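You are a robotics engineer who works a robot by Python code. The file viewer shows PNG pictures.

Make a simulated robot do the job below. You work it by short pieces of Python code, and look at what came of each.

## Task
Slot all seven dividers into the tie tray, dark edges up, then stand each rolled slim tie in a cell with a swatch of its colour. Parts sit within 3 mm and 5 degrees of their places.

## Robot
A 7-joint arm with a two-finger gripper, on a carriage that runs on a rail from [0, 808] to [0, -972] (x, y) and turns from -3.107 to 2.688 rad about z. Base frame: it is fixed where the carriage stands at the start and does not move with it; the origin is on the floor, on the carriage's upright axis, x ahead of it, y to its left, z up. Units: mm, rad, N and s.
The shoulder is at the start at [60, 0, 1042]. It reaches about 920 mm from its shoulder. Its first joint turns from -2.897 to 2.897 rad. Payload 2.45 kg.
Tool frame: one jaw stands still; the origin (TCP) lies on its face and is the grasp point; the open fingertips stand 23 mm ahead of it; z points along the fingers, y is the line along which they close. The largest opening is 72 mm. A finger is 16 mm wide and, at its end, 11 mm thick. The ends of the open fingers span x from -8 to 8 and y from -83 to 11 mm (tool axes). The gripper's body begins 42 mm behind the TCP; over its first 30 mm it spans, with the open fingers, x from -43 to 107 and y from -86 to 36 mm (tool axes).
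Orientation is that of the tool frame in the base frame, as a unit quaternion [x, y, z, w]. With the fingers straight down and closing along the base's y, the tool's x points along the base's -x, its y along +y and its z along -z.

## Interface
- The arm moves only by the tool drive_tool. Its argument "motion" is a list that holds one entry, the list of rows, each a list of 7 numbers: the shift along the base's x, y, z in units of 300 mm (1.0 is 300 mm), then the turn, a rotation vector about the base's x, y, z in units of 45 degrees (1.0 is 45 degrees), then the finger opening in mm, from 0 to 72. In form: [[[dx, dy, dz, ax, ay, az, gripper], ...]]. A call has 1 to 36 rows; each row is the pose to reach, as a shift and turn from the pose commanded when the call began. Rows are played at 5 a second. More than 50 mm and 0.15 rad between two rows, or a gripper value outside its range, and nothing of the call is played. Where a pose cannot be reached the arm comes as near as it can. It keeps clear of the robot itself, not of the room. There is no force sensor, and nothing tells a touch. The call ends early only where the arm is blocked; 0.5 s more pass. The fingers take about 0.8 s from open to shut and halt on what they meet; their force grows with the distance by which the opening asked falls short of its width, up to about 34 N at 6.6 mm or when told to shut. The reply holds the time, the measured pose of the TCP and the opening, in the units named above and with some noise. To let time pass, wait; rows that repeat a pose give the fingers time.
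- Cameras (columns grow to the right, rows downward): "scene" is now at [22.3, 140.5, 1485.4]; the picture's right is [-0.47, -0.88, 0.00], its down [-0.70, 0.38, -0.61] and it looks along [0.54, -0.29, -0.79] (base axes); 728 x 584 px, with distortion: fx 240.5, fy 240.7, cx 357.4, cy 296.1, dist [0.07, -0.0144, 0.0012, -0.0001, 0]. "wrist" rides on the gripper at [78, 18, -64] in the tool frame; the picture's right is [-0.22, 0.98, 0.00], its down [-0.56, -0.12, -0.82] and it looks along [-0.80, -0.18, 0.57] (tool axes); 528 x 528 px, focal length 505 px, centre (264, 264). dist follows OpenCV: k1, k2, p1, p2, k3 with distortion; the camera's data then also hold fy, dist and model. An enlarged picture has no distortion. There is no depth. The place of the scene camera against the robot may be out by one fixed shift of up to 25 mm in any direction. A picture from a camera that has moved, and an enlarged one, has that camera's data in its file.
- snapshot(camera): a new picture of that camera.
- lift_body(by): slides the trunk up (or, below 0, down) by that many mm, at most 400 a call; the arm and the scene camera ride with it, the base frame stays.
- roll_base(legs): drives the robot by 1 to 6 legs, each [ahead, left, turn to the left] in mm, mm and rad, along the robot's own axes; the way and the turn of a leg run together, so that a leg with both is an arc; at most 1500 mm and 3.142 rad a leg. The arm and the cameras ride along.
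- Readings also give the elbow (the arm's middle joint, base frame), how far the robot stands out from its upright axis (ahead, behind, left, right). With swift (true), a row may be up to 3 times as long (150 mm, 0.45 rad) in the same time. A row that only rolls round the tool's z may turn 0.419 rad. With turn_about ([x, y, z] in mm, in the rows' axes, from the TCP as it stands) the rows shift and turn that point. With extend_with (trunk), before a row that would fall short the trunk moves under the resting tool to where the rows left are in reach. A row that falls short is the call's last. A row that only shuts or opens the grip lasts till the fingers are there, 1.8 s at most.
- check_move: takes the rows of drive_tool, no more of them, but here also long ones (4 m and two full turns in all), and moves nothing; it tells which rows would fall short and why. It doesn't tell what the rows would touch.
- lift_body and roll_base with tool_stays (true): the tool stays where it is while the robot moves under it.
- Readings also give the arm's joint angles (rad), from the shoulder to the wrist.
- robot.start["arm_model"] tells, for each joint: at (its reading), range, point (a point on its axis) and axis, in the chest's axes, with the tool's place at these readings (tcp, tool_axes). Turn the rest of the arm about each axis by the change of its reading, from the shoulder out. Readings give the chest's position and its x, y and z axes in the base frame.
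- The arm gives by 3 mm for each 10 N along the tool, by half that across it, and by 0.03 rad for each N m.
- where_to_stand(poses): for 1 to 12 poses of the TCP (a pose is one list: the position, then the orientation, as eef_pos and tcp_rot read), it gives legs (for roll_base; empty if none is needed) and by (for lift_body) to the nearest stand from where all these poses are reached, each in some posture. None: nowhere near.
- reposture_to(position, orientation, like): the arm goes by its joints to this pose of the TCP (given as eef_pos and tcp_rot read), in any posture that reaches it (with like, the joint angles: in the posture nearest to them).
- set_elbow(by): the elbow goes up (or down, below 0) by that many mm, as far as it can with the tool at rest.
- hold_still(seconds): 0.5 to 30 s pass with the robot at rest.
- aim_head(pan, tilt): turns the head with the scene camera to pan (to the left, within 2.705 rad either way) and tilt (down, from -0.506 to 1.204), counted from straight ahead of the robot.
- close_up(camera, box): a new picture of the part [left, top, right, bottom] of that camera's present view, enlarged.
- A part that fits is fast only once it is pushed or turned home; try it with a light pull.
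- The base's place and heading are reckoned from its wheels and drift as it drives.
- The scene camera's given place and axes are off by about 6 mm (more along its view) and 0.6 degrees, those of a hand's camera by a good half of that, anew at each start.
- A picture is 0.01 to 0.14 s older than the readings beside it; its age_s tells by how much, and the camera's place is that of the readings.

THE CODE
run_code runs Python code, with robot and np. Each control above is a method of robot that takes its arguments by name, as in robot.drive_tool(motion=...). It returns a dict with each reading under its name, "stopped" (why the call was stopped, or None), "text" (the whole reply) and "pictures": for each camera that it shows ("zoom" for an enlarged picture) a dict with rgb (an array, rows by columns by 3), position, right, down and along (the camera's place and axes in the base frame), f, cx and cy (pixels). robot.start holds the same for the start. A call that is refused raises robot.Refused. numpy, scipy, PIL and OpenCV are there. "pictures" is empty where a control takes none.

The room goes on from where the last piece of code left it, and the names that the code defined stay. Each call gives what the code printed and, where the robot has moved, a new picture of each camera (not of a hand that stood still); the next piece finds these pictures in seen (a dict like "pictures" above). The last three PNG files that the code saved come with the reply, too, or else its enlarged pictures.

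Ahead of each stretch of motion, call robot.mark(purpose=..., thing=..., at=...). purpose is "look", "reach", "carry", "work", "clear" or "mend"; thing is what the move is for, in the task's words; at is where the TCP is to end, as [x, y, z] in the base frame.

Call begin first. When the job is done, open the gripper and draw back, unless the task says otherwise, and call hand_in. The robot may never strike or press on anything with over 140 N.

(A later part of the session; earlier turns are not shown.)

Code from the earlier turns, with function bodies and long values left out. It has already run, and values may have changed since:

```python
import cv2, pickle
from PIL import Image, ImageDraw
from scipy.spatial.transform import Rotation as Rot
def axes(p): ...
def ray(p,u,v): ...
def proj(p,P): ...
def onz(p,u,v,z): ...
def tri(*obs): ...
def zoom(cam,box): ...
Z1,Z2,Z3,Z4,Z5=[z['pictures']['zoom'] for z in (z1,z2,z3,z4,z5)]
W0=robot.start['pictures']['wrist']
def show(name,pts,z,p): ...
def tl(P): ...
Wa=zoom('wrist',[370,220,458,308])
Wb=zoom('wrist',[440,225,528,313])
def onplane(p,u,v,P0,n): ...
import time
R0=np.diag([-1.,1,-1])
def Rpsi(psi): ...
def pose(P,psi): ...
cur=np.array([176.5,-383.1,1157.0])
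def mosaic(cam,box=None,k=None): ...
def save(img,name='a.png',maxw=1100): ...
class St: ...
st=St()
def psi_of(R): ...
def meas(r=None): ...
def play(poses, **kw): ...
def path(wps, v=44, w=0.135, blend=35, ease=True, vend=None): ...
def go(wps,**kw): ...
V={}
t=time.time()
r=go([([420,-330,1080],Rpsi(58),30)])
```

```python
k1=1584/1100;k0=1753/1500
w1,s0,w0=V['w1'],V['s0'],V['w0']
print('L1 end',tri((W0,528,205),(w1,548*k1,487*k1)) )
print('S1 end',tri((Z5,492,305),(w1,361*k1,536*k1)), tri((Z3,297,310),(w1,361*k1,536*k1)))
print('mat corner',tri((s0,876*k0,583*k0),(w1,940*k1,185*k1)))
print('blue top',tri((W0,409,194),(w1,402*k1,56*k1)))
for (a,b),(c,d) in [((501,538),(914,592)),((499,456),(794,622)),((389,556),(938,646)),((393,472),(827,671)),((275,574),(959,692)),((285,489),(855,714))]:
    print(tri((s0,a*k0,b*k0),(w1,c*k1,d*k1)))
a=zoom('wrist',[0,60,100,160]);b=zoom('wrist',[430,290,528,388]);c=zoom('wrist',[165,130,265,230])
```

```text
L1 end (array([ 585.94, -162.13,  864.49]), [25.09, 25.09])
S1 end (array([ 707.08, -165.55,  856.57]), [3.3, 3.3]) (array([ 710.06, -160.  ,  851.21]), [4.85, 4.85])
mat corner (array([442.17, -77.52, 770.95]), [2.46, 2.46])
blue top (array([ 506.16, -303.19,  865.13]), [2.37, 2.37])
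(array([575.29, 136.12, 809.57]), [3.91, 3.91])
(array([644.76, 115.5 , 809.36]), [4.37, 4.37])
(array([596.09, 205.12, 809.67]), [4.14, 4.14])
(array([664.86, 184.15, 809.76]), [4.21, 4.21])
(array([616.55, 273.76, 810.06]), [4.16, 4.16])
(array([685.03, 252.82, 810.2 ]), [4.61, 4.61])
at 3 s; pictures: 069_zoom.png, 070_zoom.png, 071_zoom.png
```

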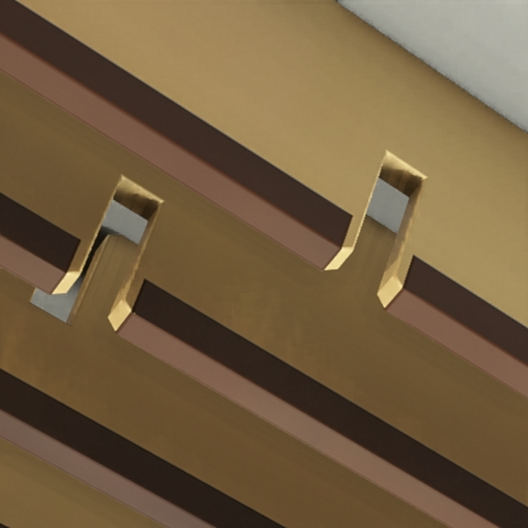

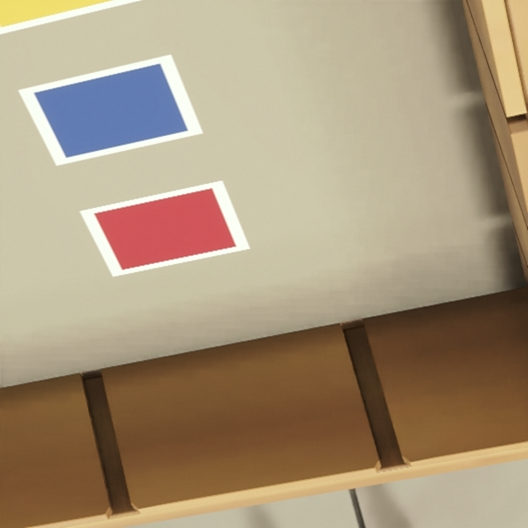

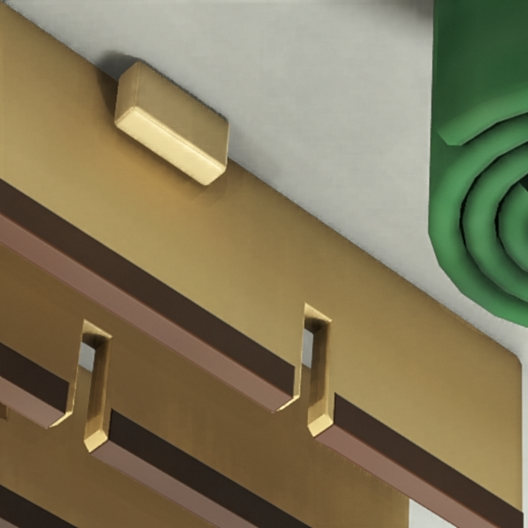

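```python
src = r'''
import numpy as np, cv2
from scipy.spatial.transform import Rotation as Rot
from scipy.optimize import least_squares
from scipy.ndimage import map_coordinates, gaussian_filter1d
UP=dict(L1=[0,1,2,3],L2=[1,3],L3=[],S1=[0,2],S2=[0],S3=[0,2],S4=[0])
def rv2R(v): return cv2.Rodrigues(np.array(v,float))[0]
def vec(q,n,k='xyz'): return np.array([q.get(n+'.'+c,0.) for c in k])
def Rz(a): c,s=np.cos(a),np.sin(a); return np.array([[c,-s,0],[s,c,0],[0,0,1.]])
def nsl(n): return 4 if n[0]=='L' else 3
def dlen(q,n): return q['a0']+q['a1']+(nsl(n)-1)*q['p']
def opose(q,o):
    # o: 'T' or 'L1@rack'; divider frame: x from its short-celled end (origin at mid length), z up, origin on top
    R=Rz(q[o+'.yaw'])@rv2R([q.get(o+'.a',0.),q.get(o+'.b',0.),0]); P=vec(q,o)
    if o.endswith('@rack'): P=P+[0,0,q['zr']]
    if o.endswith('@tray'):
        PT,RT=opose(q,'T'); P=PT+RT@(P+[0,0,q['H']]); R=RT@R
    return P,R
def sk(q,n,k): return q['a0']+k*q['p']-dlen(q,n)/2
def dsegs(q,n):
    L=dlen(q,n)/2;t=q['t']/2;b=q['b'];H=q['H'];S=[]
    cuts=[-L]
    for k in UP[n]: cuts+=[sk(q,n,k)-q['mw']/2,sk(q,n,k)+q['mw']/2]
    cuts.append(L)
    for i in range(0,len(cuts),2):
        a,c=cuts[i],cuts[i+1]
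        for w in (-t,t):
            S.append((a+1,w,0,c-1,w,0)); S.append((a+1,w,-b,c-1,w,-b))
            S.append((a,w,-0.8,a,w,-b+0.8)); S.append((c,w,-0.8,c,w,-b+0.8))
        S.append((a,-t+.5,0,a,t-.5,0)); S.append((c,-t+.5,0,c,t-.5,0))
    for w in (-t,t):
        for e in (-L,L): S.append((e,w,-b-1,e,w,-H+5))
        for k in range(nsl(n)):
            s=sk(q,n,k)
            for e in (-1,1):
                x=s+e*q['sw']/2
                if k in UP[n]: S.append((x,w,-b-1,x,w,-q['sd']+1))
                else: S.append((x,w,-H+5,x,w,-H+q['sd']-1))
            z=-q['sd'] if k in UP[n] else -H+q['sd']
            S.append((s-2,w,z,s+2,w,z))
        S.append((-L+5,w,-H,L-5,w,-H))
    return np.array(S,float).reshape(-1,2,3)
def tsegs(q):
    p=q['p'];S=[]
    for i in range(4):
        for j in range(3):
            x=(j-.5)*p+q['sx'];y=(i-2)*p+q['sy']
            for h in (q['si']/2,q['so']/2):
                for e in (-h,h):
                    S.append((x+e,y-h+1.5,q['sz'],x+e,y+h-1.5,q['sz']));S.append((x-h+1.5,y+e,q['sz'],x+h-1.5,y+e,q['sz']))
    xn,xf,yr,yl=walls(q);g=q['gw']/2;zl=q['zl'];zw=q['zw'];d=q['gd'];wt=q['wt']
    gy=[(k-1.5)*p for k in range(4)];gx=[-p,0,p]
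    for x,sg in ((xn,-1),(xf,1)):
        c=[yr]+gy+[yl]
        for a,b in zip(c[:-1],c[1:]):
            S.append((x,a+7,0,x,b-7,0));S.append((x,a+7,zl,x,b-7,zl))
        for y in gy:
            for e in (-g,g): S.append((x,y+e,2,x,y+e,zl-5))
        S.append((x+sg*(d+wt),yr,zw,x+sg*(d+wt),yl,zw))
        S.append((x+sg*d,yr,zw,x+sg*d,yl,zw))
    for y,sg in ((yr,-1),(yl,1)):
        c=[xn]+gx+[xf]
        for a,b in zip(c[:-1],c[1:]):
            S.append((a+7,y,0,b-7,y,0));S.append((a+7,y,zl,b-7,y,zl))
        for x in gx:
            for e in (-g,g): S.append((x+e,y,2,x+e,y,zl-5))
        S.append((xn,y+sg*(d+wt),zw,xf,y+sg*(d+wt),zw))
        S.append((xn,y+sg*d,zw,xf,y+sg*d,zw))
    return np.array(S,float).reshape(-1,2,3)
def walls(q): p=q['p']; return -p-q['c0'],p+q['c1'],-1.5*p-q['c1'],1.5*p+q['c0']
def lsegs(q,o): return tsegs(q) if o=='T' else dsegs(q,o[:2])
def wsegs(q,o):
    P,R=opose(q,o); return lsegs(q,o)@R.T+P
def axes(p):
    R=np.array([p['right'],p['down'],p['along']],float).T
    U,S,Vt=np.linalg.svd(R); return U@Vt
def epoch(q,e,C,R):
    E=Rz(q.get(e+'.yaw',0.)); c=np.array([600.,0,0]); return E@(C-c)+c+vec(q,e),E@R
def campose(q,v):
    if '_R' not in v: v['_R']=axes(v)
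    R=v['_R'];C=np.array(v['position'],float);n=v['name'];c=v['cam']
    C=C+R@vec(q,c)+vec(q,n); R=rv2R(vec(q,n,'abc'))@R@rv2R(vec(q,c,'abc'))
    return epoch(q,v.get('ep','e0'),C,R)
def cproj(C,R,v,X):
    c=(X-C)@R; return np.stack([v['cx']+v['f']*c[...,0]/c[...,2],v['cy']+v['f']*c[...,1]/c[...,2]],-1),c[...,2]
def cal(q,v):
    C,R=campose(q,v); o=dict(v); o.update(position=C,right=R[:,0],down=R[:,1],along=R[:,2]); o.pop('_R'); return o
def boxes(q,v):
    B=[]
    for o in v['objs']:
        P,R=opose(q,o)
        if o=='T':
            xn,xf,yr,yl=walls(q);d=q['gd'];w=d+q['wt']
            for dd,z in ((0,q['zl']),(d,q['zw'])):
                B+=[(P,R,[xn-w,yr-w,-8],[xn-dd,yl+w,z]),(P,R,[xf+dd,yr-w,-8],[xf+w,yl+w,z]),(P,R,[xn-w,yr-w,-8],[xf+w,yr-dd,z]),(P,R,[xn-w,yl+dd,-8],[xf+w,yl+w,z])]
        else:
            L=dlen(q,o[:2])/2;B.append((P,R,[-L,-q['t']/2,-q['H']],[L,q['t']/2,0]))
    if 'tool' in v:
        P,R,g=v['tool']; P,R=epoch(q,v.get('ep','e0'),P,R)
        B+=[(P,R,[-10,-2,-45],[10,17,26]),(P,R,[-10,-g-17,-45],[10,-g+2,26]),(P,R,[-46,-90,-400],[48 if v['cam']=='wrist' else 112,40,-41.5])]
    for t in v.get('ties',[]): B.append((np.array(t),np.eye(3),[-27,-27,-60],[27,27,3]))
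    return B
def visible(q,v,X,C):
    ok=np.ones(len(X),bool)
    for P,R,lo,hi in boxes(q,v):
        o=(X-P)@R;d=(C-X)@R; d=np.where(abs(d)<1e-9,1e-9,d)
        t1=(np.array(lo)+.05-o)/d;t2=(np.array(hi)-.05-o)/d
        tn=np.minimum(t1,t2).max(1);tf=np.maximum(t1,t2).min(1)
        ok&=~((tn<tf)&(tf>0)&(tn<0.9))
    return ok
def detect(q,v,rad=4,step=14,thr=5,objs=None,sel=None):
    C,R=campose(q,v);img=v['rgb'];Hh,Ww=img.shape[:2];out={}
    for o in (objs or v['objs']):
        S=wsegs(q,o);I=[];X=[];Tn=[]
        for i,(A,B) in enumerate(S):
            if sel and not sel(o,i): continue
            n=max(1,int(np.linalg.norm(B-A)/1.0)); XX=A+(B-A)*((np.arange(n)+.5)/n)[:,None]
            u,z=cproj(C,R,v,XX); m=(z>20)&(u[:,0]>12)&(u[:,0]<Ww-12)&(u[:,1]>12)&(u[:,1]<Hh-12)
            if not m.any(): continue
            XX=XX[m];u=u[m]; ln=np.linalg.norm(u[-1]-u[0]); k=min(len(XX),max(1,int(ln/step)),14)
            XX=XX[((np.arange(k)+.5)/k*len(XX)).astype(int)]
            X.append(XX);I+=[i]*k;Tn+=[(B-A)/np.linalg.norm(B-A)]*k
        if not X: continue
        X=np.vstack(X);I=np.array(I);Tn=np.array(Tn);m=visible(q,v,X,C);X,I,Tn=X[m],I[m],Tn[m]
        if not len(X): continue
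        u,z=cproj(C,R,v,X);t=cproj(C,R,v,X+Tn*.1)[0]-u;t/=np.linalg.norm(t,axis=1)[:,None];nn=np.c_[-t[:,1],t[:,0]]
        ds=np.arange(-rad-3,rad+3.01,.5);ts=np.array([-2,-1,0,1,2.])
        G=u[:,None,None]+nn[:,None,None]*ds[None,:,None,None]+t[:,None,None]*ts[None,None,:,None]
        Gf=G.reshape(len(X),-1,2).astype(np.float32)
        pr=cv2.remap(img,Gf[...,0],Gf[...,1],cv2.INTER_LINEAR).astype(float).reshape(len(X),len(ds),len(ts),3).mean(2)
        g=np.linalg.norm(gaussian_filter1d(pr,1.4,axis=1,order=1,mode='nearest'),axis=2)*2
        res=[]
        for j in range(len(X)):
            gj=g[j];k=np.where((gj[1:-1]>gj[:-2])&(gj[1:-1]>=gj[2:])&(gj[1:-1]>thr))[0]+1;k=k[abs(ds[k])<=rad]
            if not len(k): continue
            k=k[gj[k]>.25*gj[k].max()];k=k[np.argmin(abs(ds[k]))]
            d=ds[k]+.25*(gj[k-1]-gj[k+1])/(gj[k-1]-2*gj[k]+gj[k+1]); pt=u[j]+nn[j]*d
            if 'mask' in v and not v['mask'][int(pt[1]),int(pt[0])]: continue
            res.append((I[j],*pt))
        if res: out[o]=np.array(res)
    return out
def eres(q,v,cache):
    C,R=campose(q,v);r=[]
    for o,D in v.get('det',{}).items():
        if o not in cache: cache[o]=wsegs(q,o)
        S=cache[o][D[:,0].astype(int)];n=np.cross(S[:,0]-C,S[:,1]-C)@R
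        r.append((n[:,0]*(D[:,1]-v['cx'])+n[:,1]*(D[:,2]-v['cy'])+n[:,2]*v['f'])/np.hypot(n[:,0],n[:,1]))
    return np.concatenate(r) if r else np.zeros(0)
def solve(q,free,views,extra=None,sig=1.0,verbose=True,it=8):
    # free: name -> (mean,sigma); Gauss-Newton with Cauchy weights
    names=list(free);x=np.array([q.get(n,free[n][0]) for n in names],float);mu=np.array([free[n][0] for n in names]);sg=np.array([free[n][1] for n in names])
    def F(x):
        qq=dict(q);qq.update(zip(names,x));c={}
        r=[eres(qq,v,c) for v in views]
        if extra: r.append(extra(qq))
        return np.concatenate(r)
    for k in range(it):
        r=F(x)
        if k<3 or k%3==0:
            J=np.array([(F(x+np.eye(len(x))[i]*h)-r)/h for i,h in enumerate(np.minimum(sg*1e-3,1e-3))]).T
        sc=0.7 if views else 1e3
        w=1/(1+(r/sc)**2)/sig**2
        A=J.T@(J*w[:,None])+np.diag(1/sg**2);dx=-np.linalg.solve(A,J.T@(w*r)+(x-mu)/sg**2);x=x+dx
    q.update(zip(names,x));sd=dict(zip(names,np.sqrt(np.diag(np.linalg.inv(A)))))
    if verbose:
        for v in views:
            r=eres(q,v,{});print(v['name'],len(r),'med %.2f'%np.median(abs(r)) if len(r) else '',end=' | ')
        if extra: print('extra rms %.2f'%np.sqrt(np.mean(extra(q)**2)),end='')
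        print()
    return sd
def overlay(q,v,box=None,scale=1,objs=None,allseg=False):
    C,R=campose(q,v);img=v['rgb'];x0=y0=0
    if box: x0,y0=box[:2];img=img[box[1]:box[3],box[0]:box[2]]
    img=cv2.resize(img,None,fx=scale,fy=scale,interpolation=cv2.INTER_CUBIC if scale>1 else cv2.INTER_AREA)
    for o in (objs or v['objs']):
        X=np.vstack([A+(B-A)*np.linspace(0,1,max(2,int(np.linalg.norm(B-A)/1.5)))[:,None] for A,B in wsegs(q,o)])
        if not allseg: X=X[visible(q,v,X,C)]
        u,z=cproj(C,R,v,X);u=((u[z>15]-[x0,y0]+.5)*scale-.5).round().astype(int)
        u=u[(u[:,0]>=0)&(u[:,1]>=0)&(u[:,0]<img.shape[1]-1)&(u[:,1]<img.shape[0]-1)]
        img[u[:,1],u[:,0]]=(0,255,255) if o=='T' else (255,0,255) if '@h' in o else (0,255,0)
    return img
'''
open('vis.py','w').write(src); exec(src)
q=dict(p=72,a0=50.3,a1=73,t=4,b=6,H=40,sw=6,mw=9,sd=21,zr=856,sx=0,sy=0,si=34,so=40,sz=0.3,gw=6,zl=42,zw=44,gd=4,wt=8,c0=47,c1=69.5)
q.update({'T.x':638,'T.y':155,'T.z':812,'T.yaw':np.radians(-16.8)})
RD=dict(L1=-1,L2=1,L3=1,S1=1,S2=-1,S3=-1,S4=1)
for i,n in enumerate(['L1','L2','L3','S1','S2','S3','S4']):
    q.update({n+'@rack.x':617+29.3*i,n+'@rack.y':-295,n+'@rack.z':0,n+'@rack.yaw':RD[n]*np.pi/2})
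def asview(p,name,cam):
    o=dict(p);o.update(name=name,cam=cam);o['cx']=p['cx']-.5;o['cy']=p['cy']-.5;return o
for n in V: V[n]['name']=n
va,vc,vWa,vWb,vZ3,vZ4=asview(a,'w1','wrist'),asview(c,'w1','wrist'),asview(Wa,'w0','wrist'),asview(Wb,'w0','wrist'),asview(Z3,'s0','scene'),asview(Z4,'s0','scene')
# (view, divider, slot k or 'L'/'R' end, side (+1 = +y), level, u, v)
M=[(va,'L1',2,1,'b',414,256),(va,'L1',2,-1,'b',352,217),(va,'L2',1,1,'b',145,281),(va,'L2',1,-1,'b',80,241),(va,'L1',2,-1,'d',387,151),(va,'L1',2,1,'d',427,178),(va,'L2',1,-1,'d',123,176),(va,'L2',1,1,'d',163,202),
(vc,'L1',0,1,'b',334,394),(vc,'L1',0,-1,'b',295,366),(vc,'L1',0,-1,'d',305,303),(vc,'L1',0,1,'d',332,321),(vc,'L2',3,1,'b',111,409),(vc,'L2',3,-1,'b',70,383),(vc,'L2',3,-1,'d',84,319),(vc,'L2',3,1,'d',112,337),
(vWa,'L1',2,1,'b',145,161),(vWa,'L1',2,-1,'b',103,166),(vWa,'L1',2,-1,'d',98,106),(vWa,'L1',2,1,'d',126,103),(vWa,'L1',1,1,'b',510,112),(vWa,'L1',1,-1,'b',466,120),(vWa,'L1',1,-1,'d',457,58),(vWa,'L1',1,1,'d',486,56),
(vWb,'L1',0,1,'b',474,35),(vWb,'L1',0,-1,'b',429,41),(vWb,'L2',3,1,'b',330,138),(vWb,'L2',3,-1,'b',282,143),(vWb,'S1',2,1,'b',115,313),(vWb,'S1',2,-1,'b',76,318),(vWb,'S2',0,1,'b',210,370),(vWb,'S2',0,-1,'b',173,375),(vWb,'S3',0,1,'b',195,436),(vWb,'S3',0,-1,'b',159,440),
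(vWb,'S1','E',1,'b',440,275),(vWb,'S2','E',1,'b',418,347),(vWb,'S3','E',1,'b',398,414),(vWb,'S4','E',1,'b',378,477),(vWb,'S4','E',1,'t',382,501),(vWb,'S1','E',1,'t',448,302),
(vZ3,'L1','E',1,'b',317,479),(vZ3,'L2','E',1,'b',286,435),(vZ3,'L3','E',1,'b',256,393),(vZ3,'S1','E',1,'b',301,327),(vZ3,'S2','E',1,'b',272,290),(vZ3,'S3','E',1,'b',244,252),(vZ3,'S4','E',1,'b',217,215),(vZ3,'L1','E',1,'H',320,535),
(vZ4,'L1','E',-1,'b',607,329),(vZ4,'L2','E',-1,'b',562,287),(vZ4,'L3','E',-1,'b',518,247),(vZ4,'S1','E',-1,'b',402,233),(vZ4,'S2','E',-1,'b',362,194),(vZ4,'S3','E',-1,'b',323,157),(vZ4,'S4','E',-1,'b',284,119),(vZ4,'L1',2,1,'b',283,447),(vZ4,'L1',2,-1,'b',303,439)]
SW=[(s0,0,0,610,521),(s0,1,0,501,538),(s0,2,0,389,556),(s0,3,0,275,574),(s0,0,1,604,441),(s0,1,1,499,456),(s0,2,1,393,472),(s0,3,1,285,489),(s0,0,2,597,368),(s0,1,2,498,383),(s0,2,2,397,398),(s0,3,2,294,412),
(w1,1,0,914,592),(w1,1,1,794,622),(w1,2,0,938,646),(w1,2,1,827,671),(w1,3,0,959,692),(w1,3,1,855,714)]
def extra(q):
    r=[]
    for v,n,k,sd,lv,u,vv in M:
        P,R=opose(q,n+'@rack');d=RD[n]
        s=sd*d*dlen(q,n)/2 if k=='E' else sk(q,n,k)+sd*d*(q['mw'] if lv=='b' else q['sw'])/2
        X=P+R@[s,d*q['t']/2,dict(b=-q['b'],d=-q['sd'],t=0,H=-q['H'])[lv]]
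        r+=list((cproj(*campose(q,v),v,X)[0]-[u,vv])*1500/v['f'])
    P,R=opose(q,'T')
    for v,i,j,u,vv in SW:
        k=k0 if v is s0 else k1
        r+=list(cproj(*campose(q,v),v,P+R@[(j-.5)*q['p'],(i-2)*q['p'],0])[0]-[(u+.5)*k-.5,(vv+.5)*k-.5])
    return np.array(r)
def fr_cam(): 
    f={}
    for c in 'xyz': f['wrist.'+c]=(0,2.5);f['scene.'+c]=(0,15)
    for c in 'abc': f['wrist.'+c]=(0,.005);f['scene.'+c]=(0,.01)
    return f
def fr_view(n,sp=.4,sr=.0012):
    f={n+'.'+c:(0,sp) for c in 'xyz'};f.update({n+'.'+c:(0,sr) for c in 'abc'});return f
def fr(names,s): return {n:(q.get(n,0.),s) for n in names}
free=fr_cam();free.update(fr_view('w0'));free.update(fr_view('w1'))
free.update(fr(['p','a0','a1','b','H','sw','mw','sd'],3));free.update(fr(['zr','T.x','T.y','T.z'],30));free.update(fr(['T.yaw'],.1))
for n in RD: free.update(fr([n+'@rack.x',n+'@rack.y'],20))
sd=solve(q,free,[],extra)
def pq(names,sd): print(', '.join('%s=%.*f(%.*f)'%(n,4 if abs(sd[n])<.02 and n[-1] in 'abcw' and '.' in n else 2,q[n],4 if '.' in n and n[-1] in 'abcw' else 2,sd[n]) for n in names))
pq(free,sd)
```

```text
extra rms 0.47
wrist.x=2.50(1.85), scene.x=5.23(2.91), wrist.y=-1.34(2.16), scene.y=2.58(3.08), wrist.z=-1.81(1.79), scene.z=-5.31(4.53), wrist.a=-0.0001(0.0020), scene.a=0.0091(0.0027), wrist.b=0.0033(0.0023), scene.b=-0.0053(0.0025), wrist.c=0.0022(0.0015), scene.c=-0.0004(0.0012), w0.x=0.05(0.40), w0.y=0.07(0.40), w0.z=0.07(0.39), w0.a=0.0001(0.0011), w0.b=-0.0006(0.0010), w0.c=0.0003(0.0011), w1.x=-0.05(0.40), w1.y=-0.08(0.40), w1.z=-0.07(0.39), w1.a=-0.0004(0.0011), w1.b=0.0003(0.0011), w1.c=-0.0002(0.0011), p=72.04(0.54), a0=49.28(0.45), a1=72.56(0.60), b=6.56(0.41), H=40.73(1.02), sw=5.90(0.17), mw=8.77(0.15), sd=21.92(0.47), zr=854.94(3.51), T.x=627.61(2.89), T.y=194.09(3.34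), T.z=814.17(3.72), T.yaw=-0.2892(0.0020), L1@rack.x=618.81(2.76), L1@rack.y=-293.70(1.47), L2@rack.x=648.39(2.97), L2@rack.y=-293.92(1.49), L3@rack.x=677.63(3.24), L3@rack.y=-293.64(1.62), S1@rack.x=707.34(3.39), S1@rack.y=-293.96(1.56), S2@rack.x=736.74(3.59), S2@rack.y=-293.61(1.59), S3@rack.x=766.46(3.80), S3@rack.y=-293.53(1.62), S4@rack.x=796.64(4.03), S4@rack.y=-293.57(1.67)
at 3 s; pictures: none, as the robot has not moved
```

```python
q['a0']=50;q['a1']=72.8;q['c0']=46.5;q['c1']=69.5
RACK=[n+'@rack' for n in RD]
cs0=cal(q,s0)
TI=dict(r1=(698,195),g1=(825,380),g2=(947,340),y1=(924,495),b1=(1121,320),b2=(1135,513),b3=(1233,433),r2=(1201,240),r3=(1296,198),y2=(1374,267),y3=(1405,381))
ties={n:onz(cs0,u*k0,v*k0,866) for n,(u,v) in TI.items()}
ties['g3']=onz(cal(q,asview(W0,'w0','wrist')),140,122,866)
print({n:v[:2].round().tolist() for n,v in ties.items()})
w0['tool']=(*meas(robot.start),72);w1['tool']=(*meas(),30)
for v in (w0,w1,s0): v['objs']=['T']+RACK; v['ties']=list(ties.values())
w0['objs']=RACK
save(overlay(q,s0,[50,300,850,880],1.4),'a.png',1200);save(overlay(q,w1,[1000,550,1584,1250],1.4),'b.png',1200)
```

```text
{'r1': [776.0, -98.0], 'g1': [555.0, -98.0], 'g2': [549.0, -189.0], 'y1': [437.0, -109.0], 'b1': [508.0, -307.0], 'b2': [363.0, -217.0], 'b3': [387.0, -311.0], 'r2': [551.0, -407.0], 'r3': [556.0, -501.0], 'y2': [467.0, -500.0], 'y3': [369.0, -442.0], 'g3': [359.0, -531.0]}
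at 3 s; pictures: a.png, b.png
```

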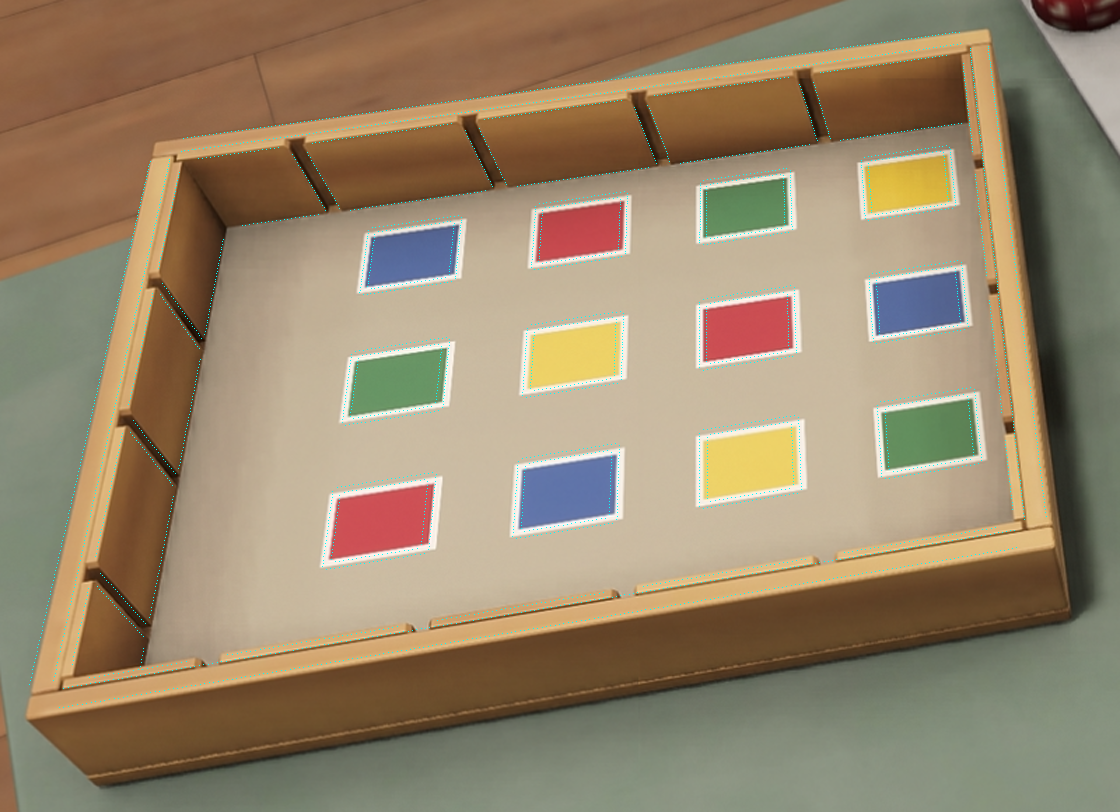

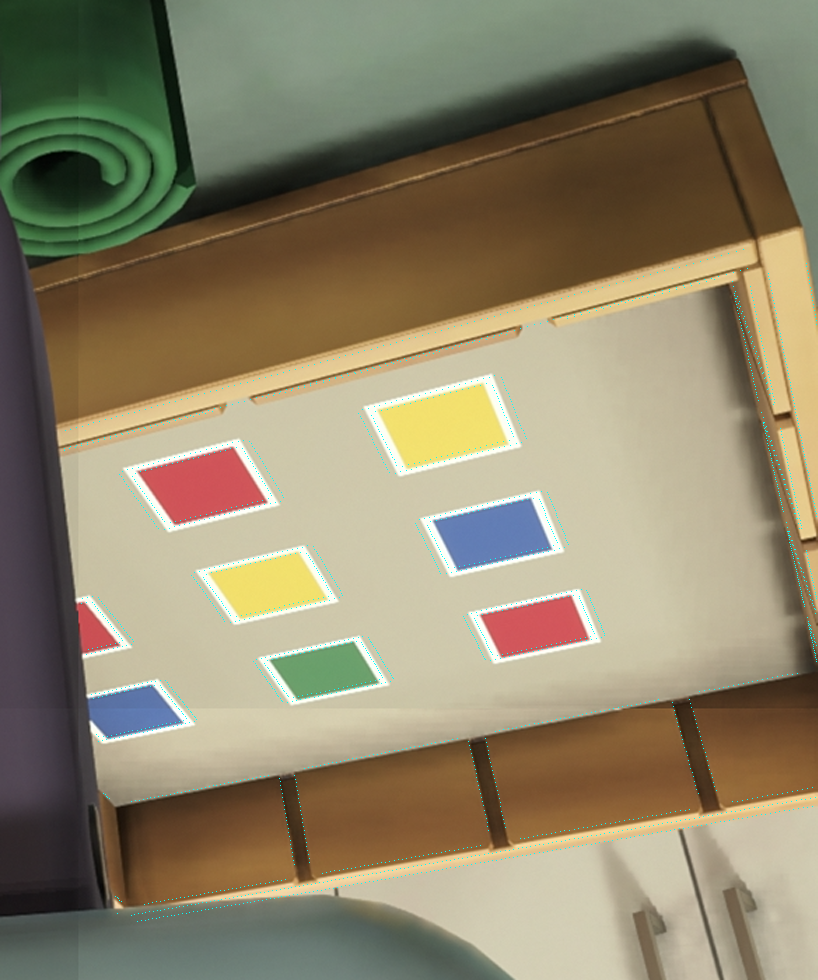

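```python
src=src.replace("""            for h in (q['si']/2,q['so']/2):
                for e in (-h,h):
                    S.append((x+e,y-h+1.5,q['sz'],x+e,y+h-1.5,q['sz']));S.append((x-h+1.5,y+e,q['sz'],x+h-1.5,y+e,q['sz']))""","""            for hx,hy in ((q['six']/2,q['siy']/2),(q['sox']/2,q['soy']/2)):
                for e in (-1,1):
                    S.append((x+e*hx,y-hy+1.5,q['sz'],x+e*hx,y+hy-1.5,q['sz']));S.append((x-hx+1.5,y+e*hy,q['sz'],x+hx-1.5,y+e*hy,q['sz']))""")
open('vis.py','w').write(src); exec(src)
q.update(six=30,siy=37,sox=36,soy=43,zl=42,zw=44,gd=4,wt=8)
SH=['p','a0','a1','t','b','H','sw','mw','sd','six','siy','sox','soy','gw','zl','zw','gd','wt','c0','c1']
def fr_rack(names):
    f={}
    for n in names: f.update(fr([n+'@rack.x',n+'@rack.y'],20));f[n+'@rack.yaw']=(RD[n]*np.pi/2,.005);f[n+'@rack.a']=(0,.01)
    return f
def fr_all(wv):
    free=fr_cam()
    for n in wv: free.update(fr_view(n))
    free.update(fr(SH,2));free.update(fr(['zr','T.x','T.y','T.z'],30));free.update(fr(['T.yaw'],.1));free.update(fr_rack(RD));free['sx']=(0,1);free['sy']=(0,1)
    return free
for rad in (4,3,2.5):
    for v in (w0,w1,s0): v['det']=detect(q,v,rad=rad)
    free=fr_all(['w0','w1']); sd=solve(q,free,[w0,w1,s0],it=5)
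pq(free,sd)
save(overlay(q,s0,[50,300,850,880],1.4),'a.png',1200);save(overlay(q,w1,[0,50,850,850],1.2),'b.png',1200)
```

```text
w0 512 med 0.10 | w1 717 med 0.17 | s0 1185 med 0.11 | 
w0 498 med 0.09 | w1 721 med 0.15 | s0 1172 med 0.09 | 
w0 496 med 0.09 | w1 719 med 0.15 | s0 1175 med 0.09 | 
wrist.x=2.09(1.45), scene.x=3.87(1.53), wrist.y=-1.31(2.11), scene.y=-1.68(1.74), wrist.z=-1.67(1.66), scene.z=-4.78(3.36), wrist.a=-0.0002(0.0009), scene.a=0.0063(0.0005), wrist.b=0.0023(0.0017), scene.b=-0.0022(0.0013), wrist.c=0.0020(0.0013), scene.c=-0.0004(0.0014), w0.x=0.04(0.40), w0.y=0.07(0.39), w0.z=0.11(0.37), w0.a=0.0007(0.0009), w0.b=-0.0015(0.0009), w0.c=0.0001(0.0010), w1.x=-0.03(0.40), w1.y=-0.07(0.39), w1.z=-0.11(0.37), w1.a=-0.0015(0.0009), w1.b=0.0004(0.0009), w1.c=-0.0001(0.0010), p=71.72(0.41), a0=49.02(0.31), a1=72.67(0.43), t=4.93(0.06), b=6.81(0.06), H=43.30(0.33), sw=5.55(0.12), mw=8.80(0.10), sd=22.44(0.22), six=29.57(0.20), siy=37.22(0.26), sox=35.74(0.23), soy=43.64(0.28), gw=5.72(0.15), zl=43.11(0.26), zw=42.96(0.26), gd=4.63(0.09), wt=8.56(0.13), c0=45.73(0.29), c1=69.27(0.42), zr=855.95(3.06), T.x=627.81(2.36), T.y=191.50(2.31), T.z=814.89(3.19), T.yaw=-0.2895(0.0018), L1@rack.x=618.97(2.24), L1@rack.y=-295.15(1.22), L1@rack.yaw=-1.5706(0.0018), L1@rack.a=0.0073(0.0050), L2@rack.x=648.50(2.40), L2@rack.y=-295.07(1.25), L2@rack.yaw=1.5709(0.0018), L2@rack.a=-0.0065(0.0071), L3@rack.x=677.96(2.56), L3@rack.y=-295.21(1.29), L3@rack.yaw=1.5707(0.0019), L3@rack.a=-0.0012(0.0080), S1@rack.x=707.43(2.72), S1@rack.y=-295.12(1.32), S1@rack.yaw=1.5709(0.0019), S1@rack.a=-0.0017(0.0081), S2@rack.x=736.90(2.89), S2@rack.y=-295.14(1.36), S2@rack.yaw=-1.5708(0.0020), S2@rack.a=0.0002(0.0085), S3@rack.x=766.41(3.05), S3@rack.y=-295.11(1.39), S3@rack.yaw=-1.5703(0.0020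), S3@rack.a=0.0006(0.0088), S4@rack.x=795.86(3.21), S4@rack.y=-295.06(1.44), S4@rack.yaw=1.5716(0.0021), S4@rack.a=-0.0004(0.0092), sx=-0.19(0.11), sy=-0.18(0.13)
at 3 s; pictures: a.png, b.png
```

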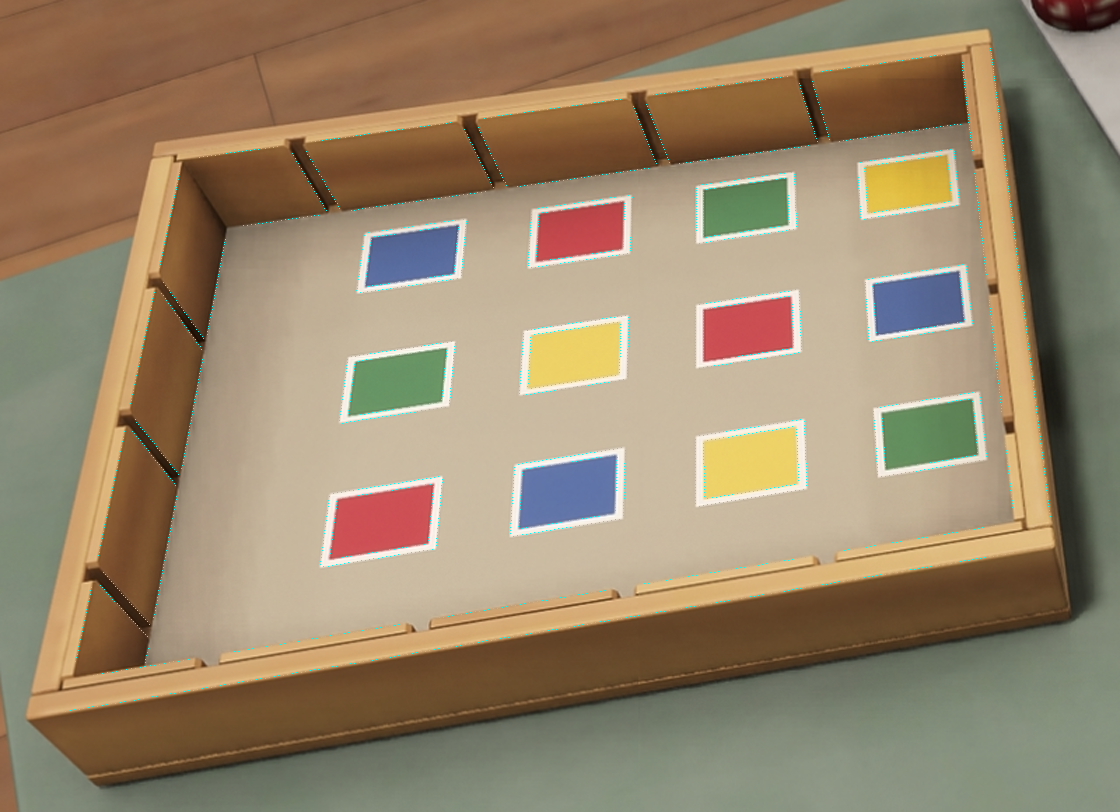

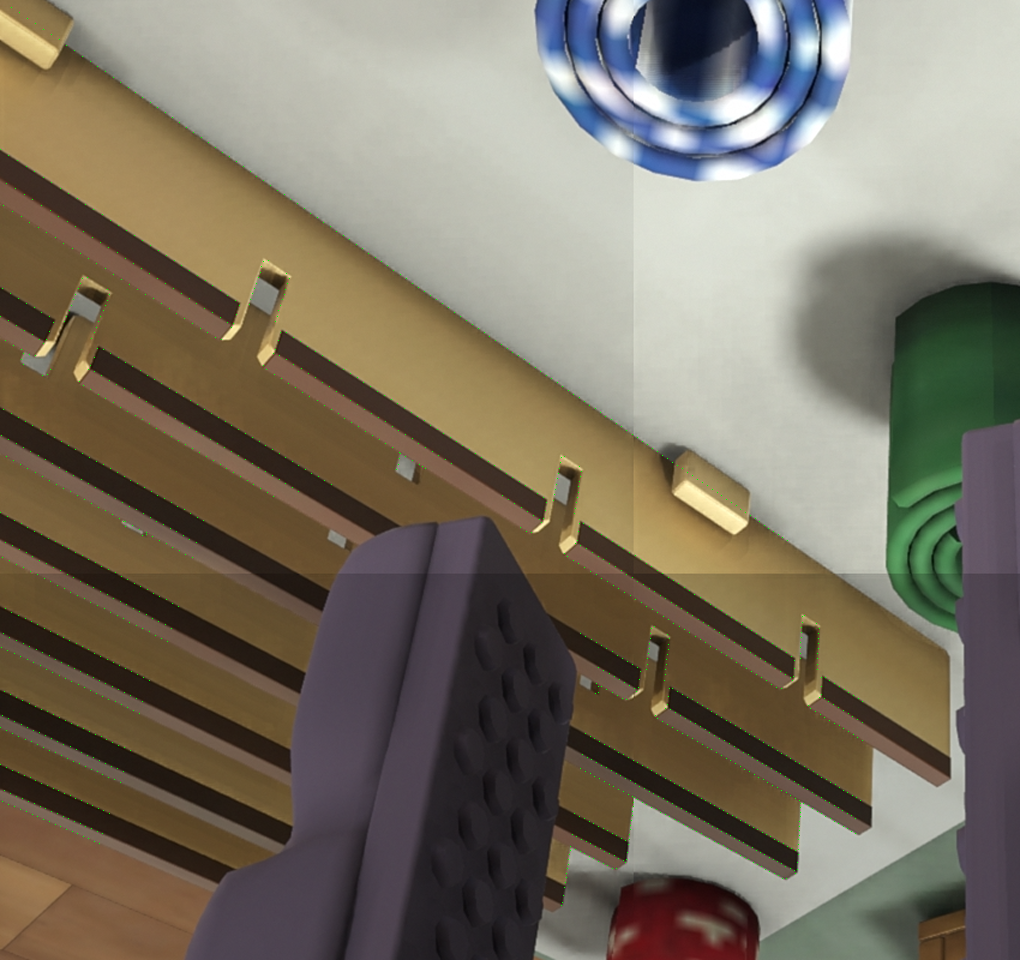

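```python
def wview(name,objs,k=3,ep=None,box=None):
    v=mosaic('wrist',box=box,k=k); v['name']=name; v['objs']=list(objs); v['tool']=(*meas(),st.last['gripper_width']); v['ep']=ep or st.ep
    v['ties']=list(ties.values()); V[name]=v; return v
st.ep='e0'
robot.mark(purpose='reach',thing='first long divider',at=[614,-295,853])
r=go([([590,-298,950],Rpsi(88),16),([613,-295,900],Rpsi(90),15)])
w2=wview('w2',RACK)
save(overlay(q,w2,scale=0.7),'a.png',1200)
```

```text
t=4.9 tcp [ 614.4 -295.5  900.5] err [ 1.4 -0.5  0.5] rot mrad [2.8 2.8 0. ] grip 15.4 q [0.611, 0.946, 0.225, 1.302, -0.52, 1.079, -2.199] stopped None
at 5 s; pictures: scene, wrist, a.png
```

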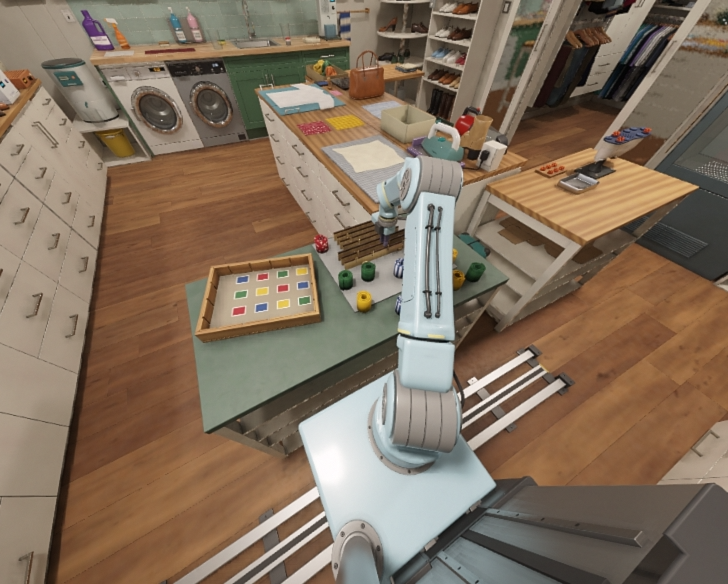

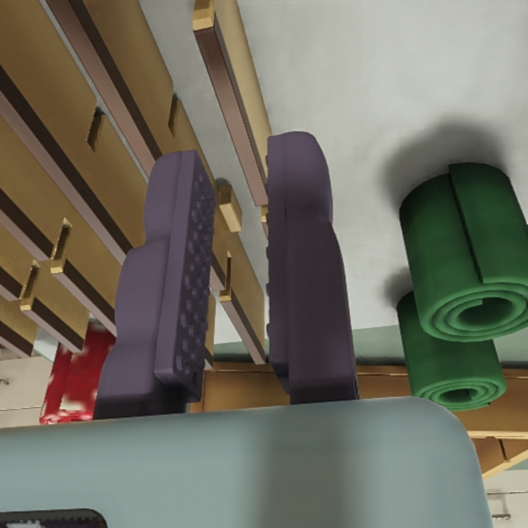

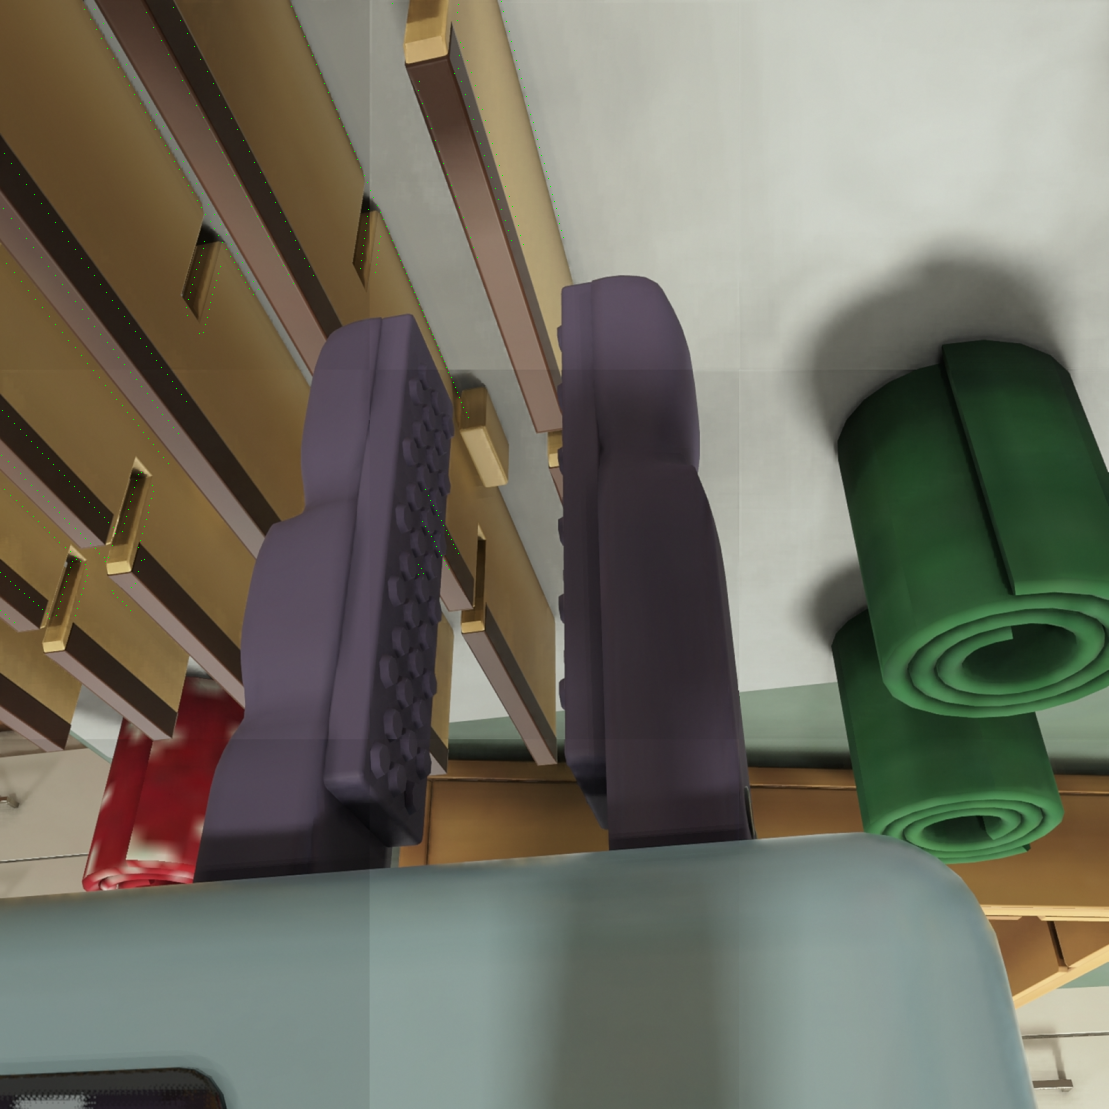

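```python
def localize(v,free,rads=(16,10,6,3),objs=None,sel=None,it=4):
    for rad in rads:
        v['det']=detect(q,v,rad=rad,objs=objs,sel=sel,step=20); sd=solve(q,free,[v],it=it,verbose=False)
    r=eres(q,v,{}); print(v['name'],len(r),'med %.2f'%np.median(abs(r)),'in1px %.2f'%np.mean(abs(r)<1)); return sd
def coarse(v,names,ranges,objs=None,n=3000,sel=None):
    # random search on a distance map of image edges
    g=cv2.GaussianBlur(v['rgb'],(0,0),1.5); E=cv2.Canny(g,20,45); D=cv2.distanceTransform(255-E,cv2.DIST_L2,3)
    C,R=campose(q,v); loc={}
    for o in (objs or v['objs']):
        S=lsegs(q,o);P,Ro=opose(q,o)
        X=np.vstack([A+(B-A)*np.linspace(0,1,max(3,min(25,int(np.linalg.norm(B-A)/1.0))))[:,None] for i,(A,B) in enumerate(S) if not sel or sel(o,i)]);Wd=X@Ro.T+P
        u,z=cproj(C,R,v,Wd);m=visible(q,v,Wd,C)&(z>20)&(u>20).all(1)&(u[:,0]<D.shape[1]-20)&(u[:,1]<D.shape[0]-20)
        if m.any(): loc[o]=X[m]
    def cost(x,cap):
        qq=dict(q);qq.update(zip(names,x));C,R=campose(qq,v);c=[]
        for o,X in loc.items():
            P,Ro=opose(qq,o);u=cproj(C,R,v,X@Ro.T+P)[0]
            c.append(np.minimum(D[np.clip(u[:,1].round().astype(int),0,D.shape[0]-1),np.clip(u[:,0].round().astype(int),0,D.shape[1]-1)],cap))
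        return np.concatenate(c).mean()
    from scipy.optimize import differential_evolution
    x0=np.array([q.get(k,0.) for k in names]);rg=np.array(ranges)
    res=differential_evolution(cost,list(zip(x0-rg,x0+rg)),args=(5,),popsize=20,maxiter=60,tol=1e-3,seed=0,polish=False)
    print('coarse',round(cost(x0,5),2),'->',round(res.fun,2),res.x-x0); q.update(zip(names,res.x))
t=time.time()
coarse(w2,['w2.x','w2.y','w2.z'],[4,4,4])
localize(w2,fr_view('w2',3,.004),rads=(6,4,3))
print(vec(q,'w2'),vec(q,'w2','abc')*1e3)
free=fr_all(['w0','w1','w2'])
for rad in (4,3):
    sd=solve(q,free,[w0,w1,w2,s0],it=6)
    for v in (w0,w1,w2,s0): v['det']=detect(q,v,rad=rad if v is w2 else 2.5)
sd=solve(q,free,[w0,w1,w2,s0],it=6)
pq(free,sd);print(time.time()-t)
def toolpix(v,X):
    P,R,g=v['tool'];Rc=axes(v);C=np.array(v['position']);
    ct=np.array([78,18,-64.]);Rt=Rtc
    return cproj(ct+Rt@vec(q,'wrist'),Rt@rv2R(vec(q,'wrist','abc')),v,np.array(X,float))[0]
for v in (w0,w1,w2):
    P,R,g=v['tool'];print(R.T@(v['position']-P),(R.T@axes(v)).round(4).tolist())
Rtc=w0['tool'][1].T@axes(w0)
print(toolpix(w2,[[8,0,23],[8,0,0],[8,0,-20],[8,11,23],[8,-15.4,23],[-8,-15.4,23]])*0.7)
save(overlay(q,w2,[0,0,1000,1000],scale=1),'a.png',1200)
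```

```text
coarse 3.96 -> 1.16 [-1.14  0.48  3.19]
w2 99 med 0.32 in1px 0.85
[-1.36  0.49  2.76] [ 1.58 -2.29 -0.46]
w0 496 med 0.07 | w1 719 med 0.16 | w2 99 med 0.22 | s0 1175 med 0.09 | 
w0 460 med 0.07 | w1 686 med 0.15 | w2 193 med 0.23 | s0 1087 med 0.09 | 
w0 463 med 0.07 | w1 681 med 0.16 | w2 192 med 0.21 | s0 1089 med 0.09 | 
wrist.x=-0.50(0.79), scene.x=2.41(1.14), wrist.y=-2.24(2.07), scene.y=0.08(1.63), wrist.z=-2.92(1.57), scene.z=-10.22(2.44), wrist.a=-0.0003(0.0008), scene.a=0.0065(0.0005), wrist.b=0.0020(0.0016), scene.b=-0.0022(0.0012), wrist.c=0.0017(0.0012), scene.c=-0.0005(0.0013), w0.x=-0.06(0.38), w0.y=0.02(0.39), w0.z=0.15(0.36), w0.a=0.0009(0.0009), w0.b=-0.0016(0.0008), w0.c=-0.0000(0.0009), w1.x=-0.01(0.30), w1.y=0.07(0.31), w1.z=-0.49(0.32), w1.a=-0.0015(0.0008), w1.b=0.0012(0.0008), w1.c=-0.0002(0.0008), w2.x=0.06(0.36), w2.y=-0.09(0.35), w2.z=0.34(0.37), w2.a=0.0003(0.0010), w2.b=-0.0010(0.0010), w2.c=0.0002(0.0008), p=72.57(0.17), a0=49.66(0.18), a1=73.49(0.21), t=5.08(0.03), b=6.88(0.03), H=43.60(0.16), sw=5.86(0.07), mw=8.91(0.08), sd=22.38(0.12), six=29.93(0.14), siy=37.66(0.18), sox=36.16(0.14), soy=44.15(0.17), gw=5.79(0.15), zl=43.62(0.13), zw=42.51(0.24), gd=4.78(1.42), wt=8.71(1.42), c0=46.23(0.17), c1=70.11(0.24), zr=851.74(2.52), T.x=631.69(0.98), T.y=195.69(1.06), T.z=810.26(2.55), T.yaw=-0.2897(0.0017), L1@rack.x=622.90(0.84), L1@rack.y=-296.76(0.85), L1@rack.yaw=-1.5705(0.0017), L1@rack.a=0.0028(0.0021), L2@rack.x=652.77(0.90), L2@rack.y=-296.78(0.87), L2@rack.yaw=1.5709(0.0017), L2@rack.a=-0.0026(0.0021), L3@rack.x=682.60(0.96), L3@rack.y=-296.77(0.91), L3@rack.yaw=1.5709(0.0018), L3@rack.a=-0.0017(0.0028), S1@rack.x=712.39(1.01), S1@rack.y=-296.79(0.94), S1@rack.yaw=1.5709(0.0018), S1@rack.a=0.0023(0.0048), S2@rack.x=742.22(1.07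), S2@rack.y=-296.77(0.99), S2@rack.yaw=-1.5701(0.0019), S2@rack.a=0.0013(0.0059), S3@rack.x=772.08(1.14), S3@rack.y=-296.71(1.03), S3@rack.yaw=-1.5701(0.0020), S3@rack.a=-0.0013(0.0087), S4@rack.x=801.89(1.21), S4@rack.y=-296.72(1.08), S4@rack.yaw=1.5718(0.0021), S4@rack.a=0.0009(0.0092), sx=-0.18(0.12), sy=-0.22(0.13)
11.452704668045044
[ 77.27  16.35 -64.  ] [[-0.2193, -0.5604, -0.7987], [0.9757, -0.125, -0.1802], [0.0011, -0.8187, 0.5742]]
[ 79.72  15.97 -63.75] [[-0.2169, -0.5575, -0.8014], [0.9762, -0.1243, -0.1778], [-0.0005, -0.8208, 0.5711]]
[ 78.22  19.18 -64.47] [[-0.219, -0.5609, -0.7984], [0.9757, -0.1252, -0.1797], [0.0008, -0.8184, 0.5747]]
[[536.13 293.08]
 [534.09 460.49]
 [531.82 647.2 ]
 [639.3  275.01]
 [397.6  317.35]
 [442.39 415.59]]
at 5 s; pictures: a.png
```

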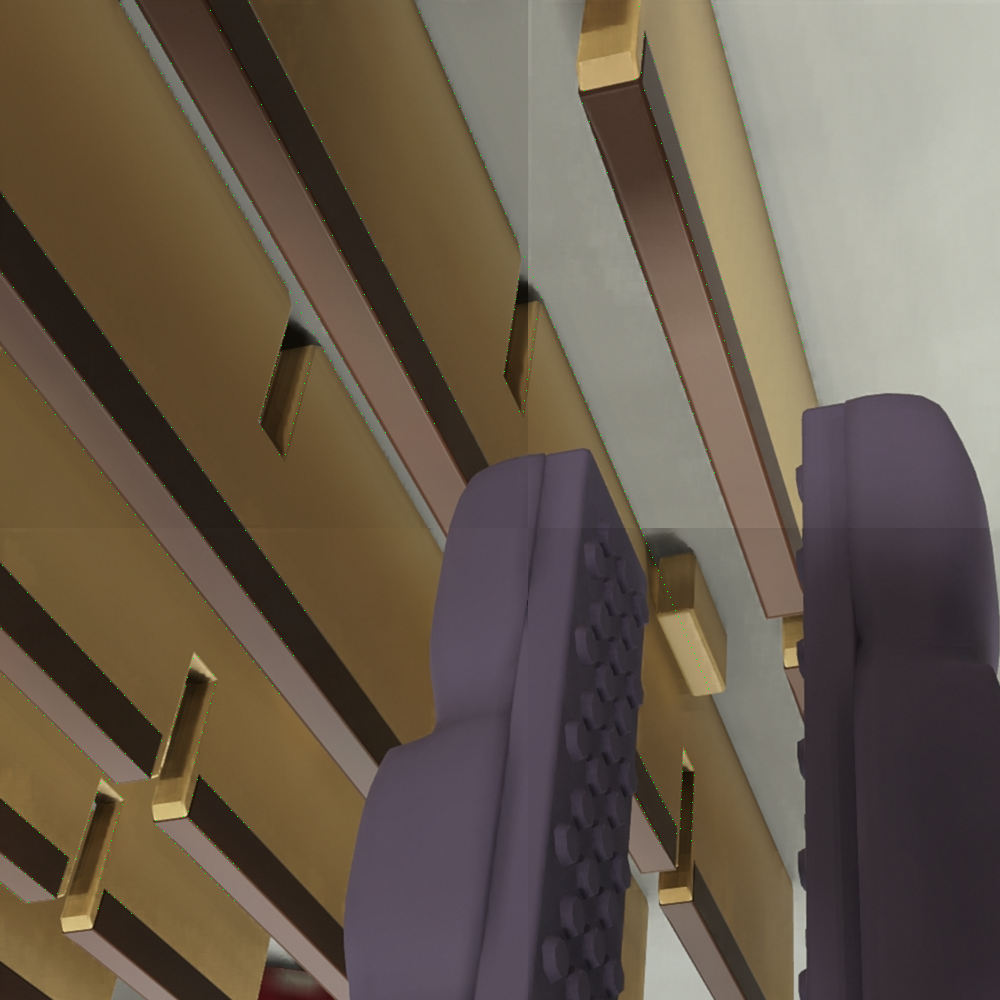

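```python
az=np.arcsin(0.219);el=np.radians(35)
Rtc=np.array([[-np.sin(az),np.cos(az),0],[-np.sin(el)*np.cos(az),-np.sin(el)*np.sin(az),-np.cos(el)],[-np.cos(el)*np.cos(az),-np.cos(el)*np.sin(az),np.sin(el)]]).T
ctn=np.array([78.2,17.6,-64.])
def tool_given(v):
    R=axes(v)@Rtc.T; return np.array(v['position'])-R@ctn,R
for v,(Pc,Rc) in zip((w0,w1,w2),[(np.array([176.8,-383,1157.2]),R0)]+[l[:2] for l in st.log]):
    P,R=tool_given(v);print(P-Pc,Rot.from_matrix(R@Rc.T).as_rotvec()*1e3,'| reading',v['tool'][0]-Pc,Rot.from_matrix(v['tool'][1]@Rc.T).as_rotvec()*1e3)
def fres(x):
    c=x[:3];d,hw,zt=x[3:6];g=15.2+x[6]
    u=cproj(c,Rtc@rv2R(vec(q,'wrist','abc')),w2,np.array([[hw,d,zt],[hw,-g-d,zt],[-hw,-g-d,zt]]))[0]
    return np.r_[((u-[[803,409],[589,449],[647,590]])/2).ravel(),(c-ctn)/2.5,(d-.5)/.4,(hw-8)/.5,(zt-23)/.5,x[6]/.3]
s=least_squares(fres,[78,18,-64,.5,8,23,0]);print(s.x,s.fun, 'BA',ctn+Rtc@vec(q,'wrist'))
ct=s.x[:3]
cw2=cal(q,w2);cw1=cal(q,w1);cvc=cal(q,vc)
for zz in (818,820,822):
    print(zz,[onz(cw2,u,v,zz)[:2] for u,v in [(660,612),(698,610),(725,690),(692,695)]],[onz(cvc,u,v,zz)[:2] for u,v in [(115,124),(128,107),(226,168),(207,185)]])
print('bottoms',onz(cw2,658,556,808),onz(cw2,693,553,808),onz(cvc,138,61,808),onz(cvc,229,119,808))
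save(w2['rgb'][300:1300,500:1200],'a.png')
```

```text
[ 0.57 -1.43 -0.26] [-0.93  0.93  1.71] | reading [-0.3 -0.1 -0.2] [0. 0. 2.]
[ 0.27 -0.47  1.29] [ 3.4  -3.5   2.11] | reading [-0.3  1.4  1.3] [ 0.97 -1.75 -0.04]
[-0.15 -0.61  0.87] [1.36 2.35 0.02] | reading [ 1.4 -0.5  0.5] [2.83 2.83 0.  ]
[ 80.31  15.73 -62.49   0.6    7.85  22.94   0.02] [ 0.05  0.65 -1.02 -0.35  1.02 -0.42  0.84 -0.75  0.61  0.25 -0.29 -0.12  0.05] BA [ 81.9   17.92 -63.84]
818 [array([ 649.11, -220.56]), array([ 643.63, -219.75]), array([ 644.5 , -201.03]), array([ 649.8 , -200.97])] [array([ 620.47, -220.82]), array([ 616.08, -221.64]), array([ 615.06, -201.81]), array([ 620.27, -201.53])]
820 [array([ 648.38, -222.7 ]), array([ 642.97, -221.9 ]), array([ 643.83, -203.43]), array([ 649.06, -203.38])] [array([ 618.89, -221.86]), array([ 614.52, -222.67]), array([ 613.5 , -202.96]), array([ 618.68, -202.69])]
822 [array([ 647.64, -224.83]), array([ 642.31, -224.05]), array([ 643.15, -205.83]), array([ 648.31, -205.78])] [array([ 617.3 , -222.91]), array([ 612.96, -223.71]), array([ 611.95, -204.12]), array([ 617.1 , -203.85])]
bottoms [ 649.51 -221.82  808.  ] [ 644.3  -221.28  808.  ] [ 614.87 -221.57  808.  ] [ 613.94 -202.9   808.  ]
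at 5 s; pictures: a.png
```

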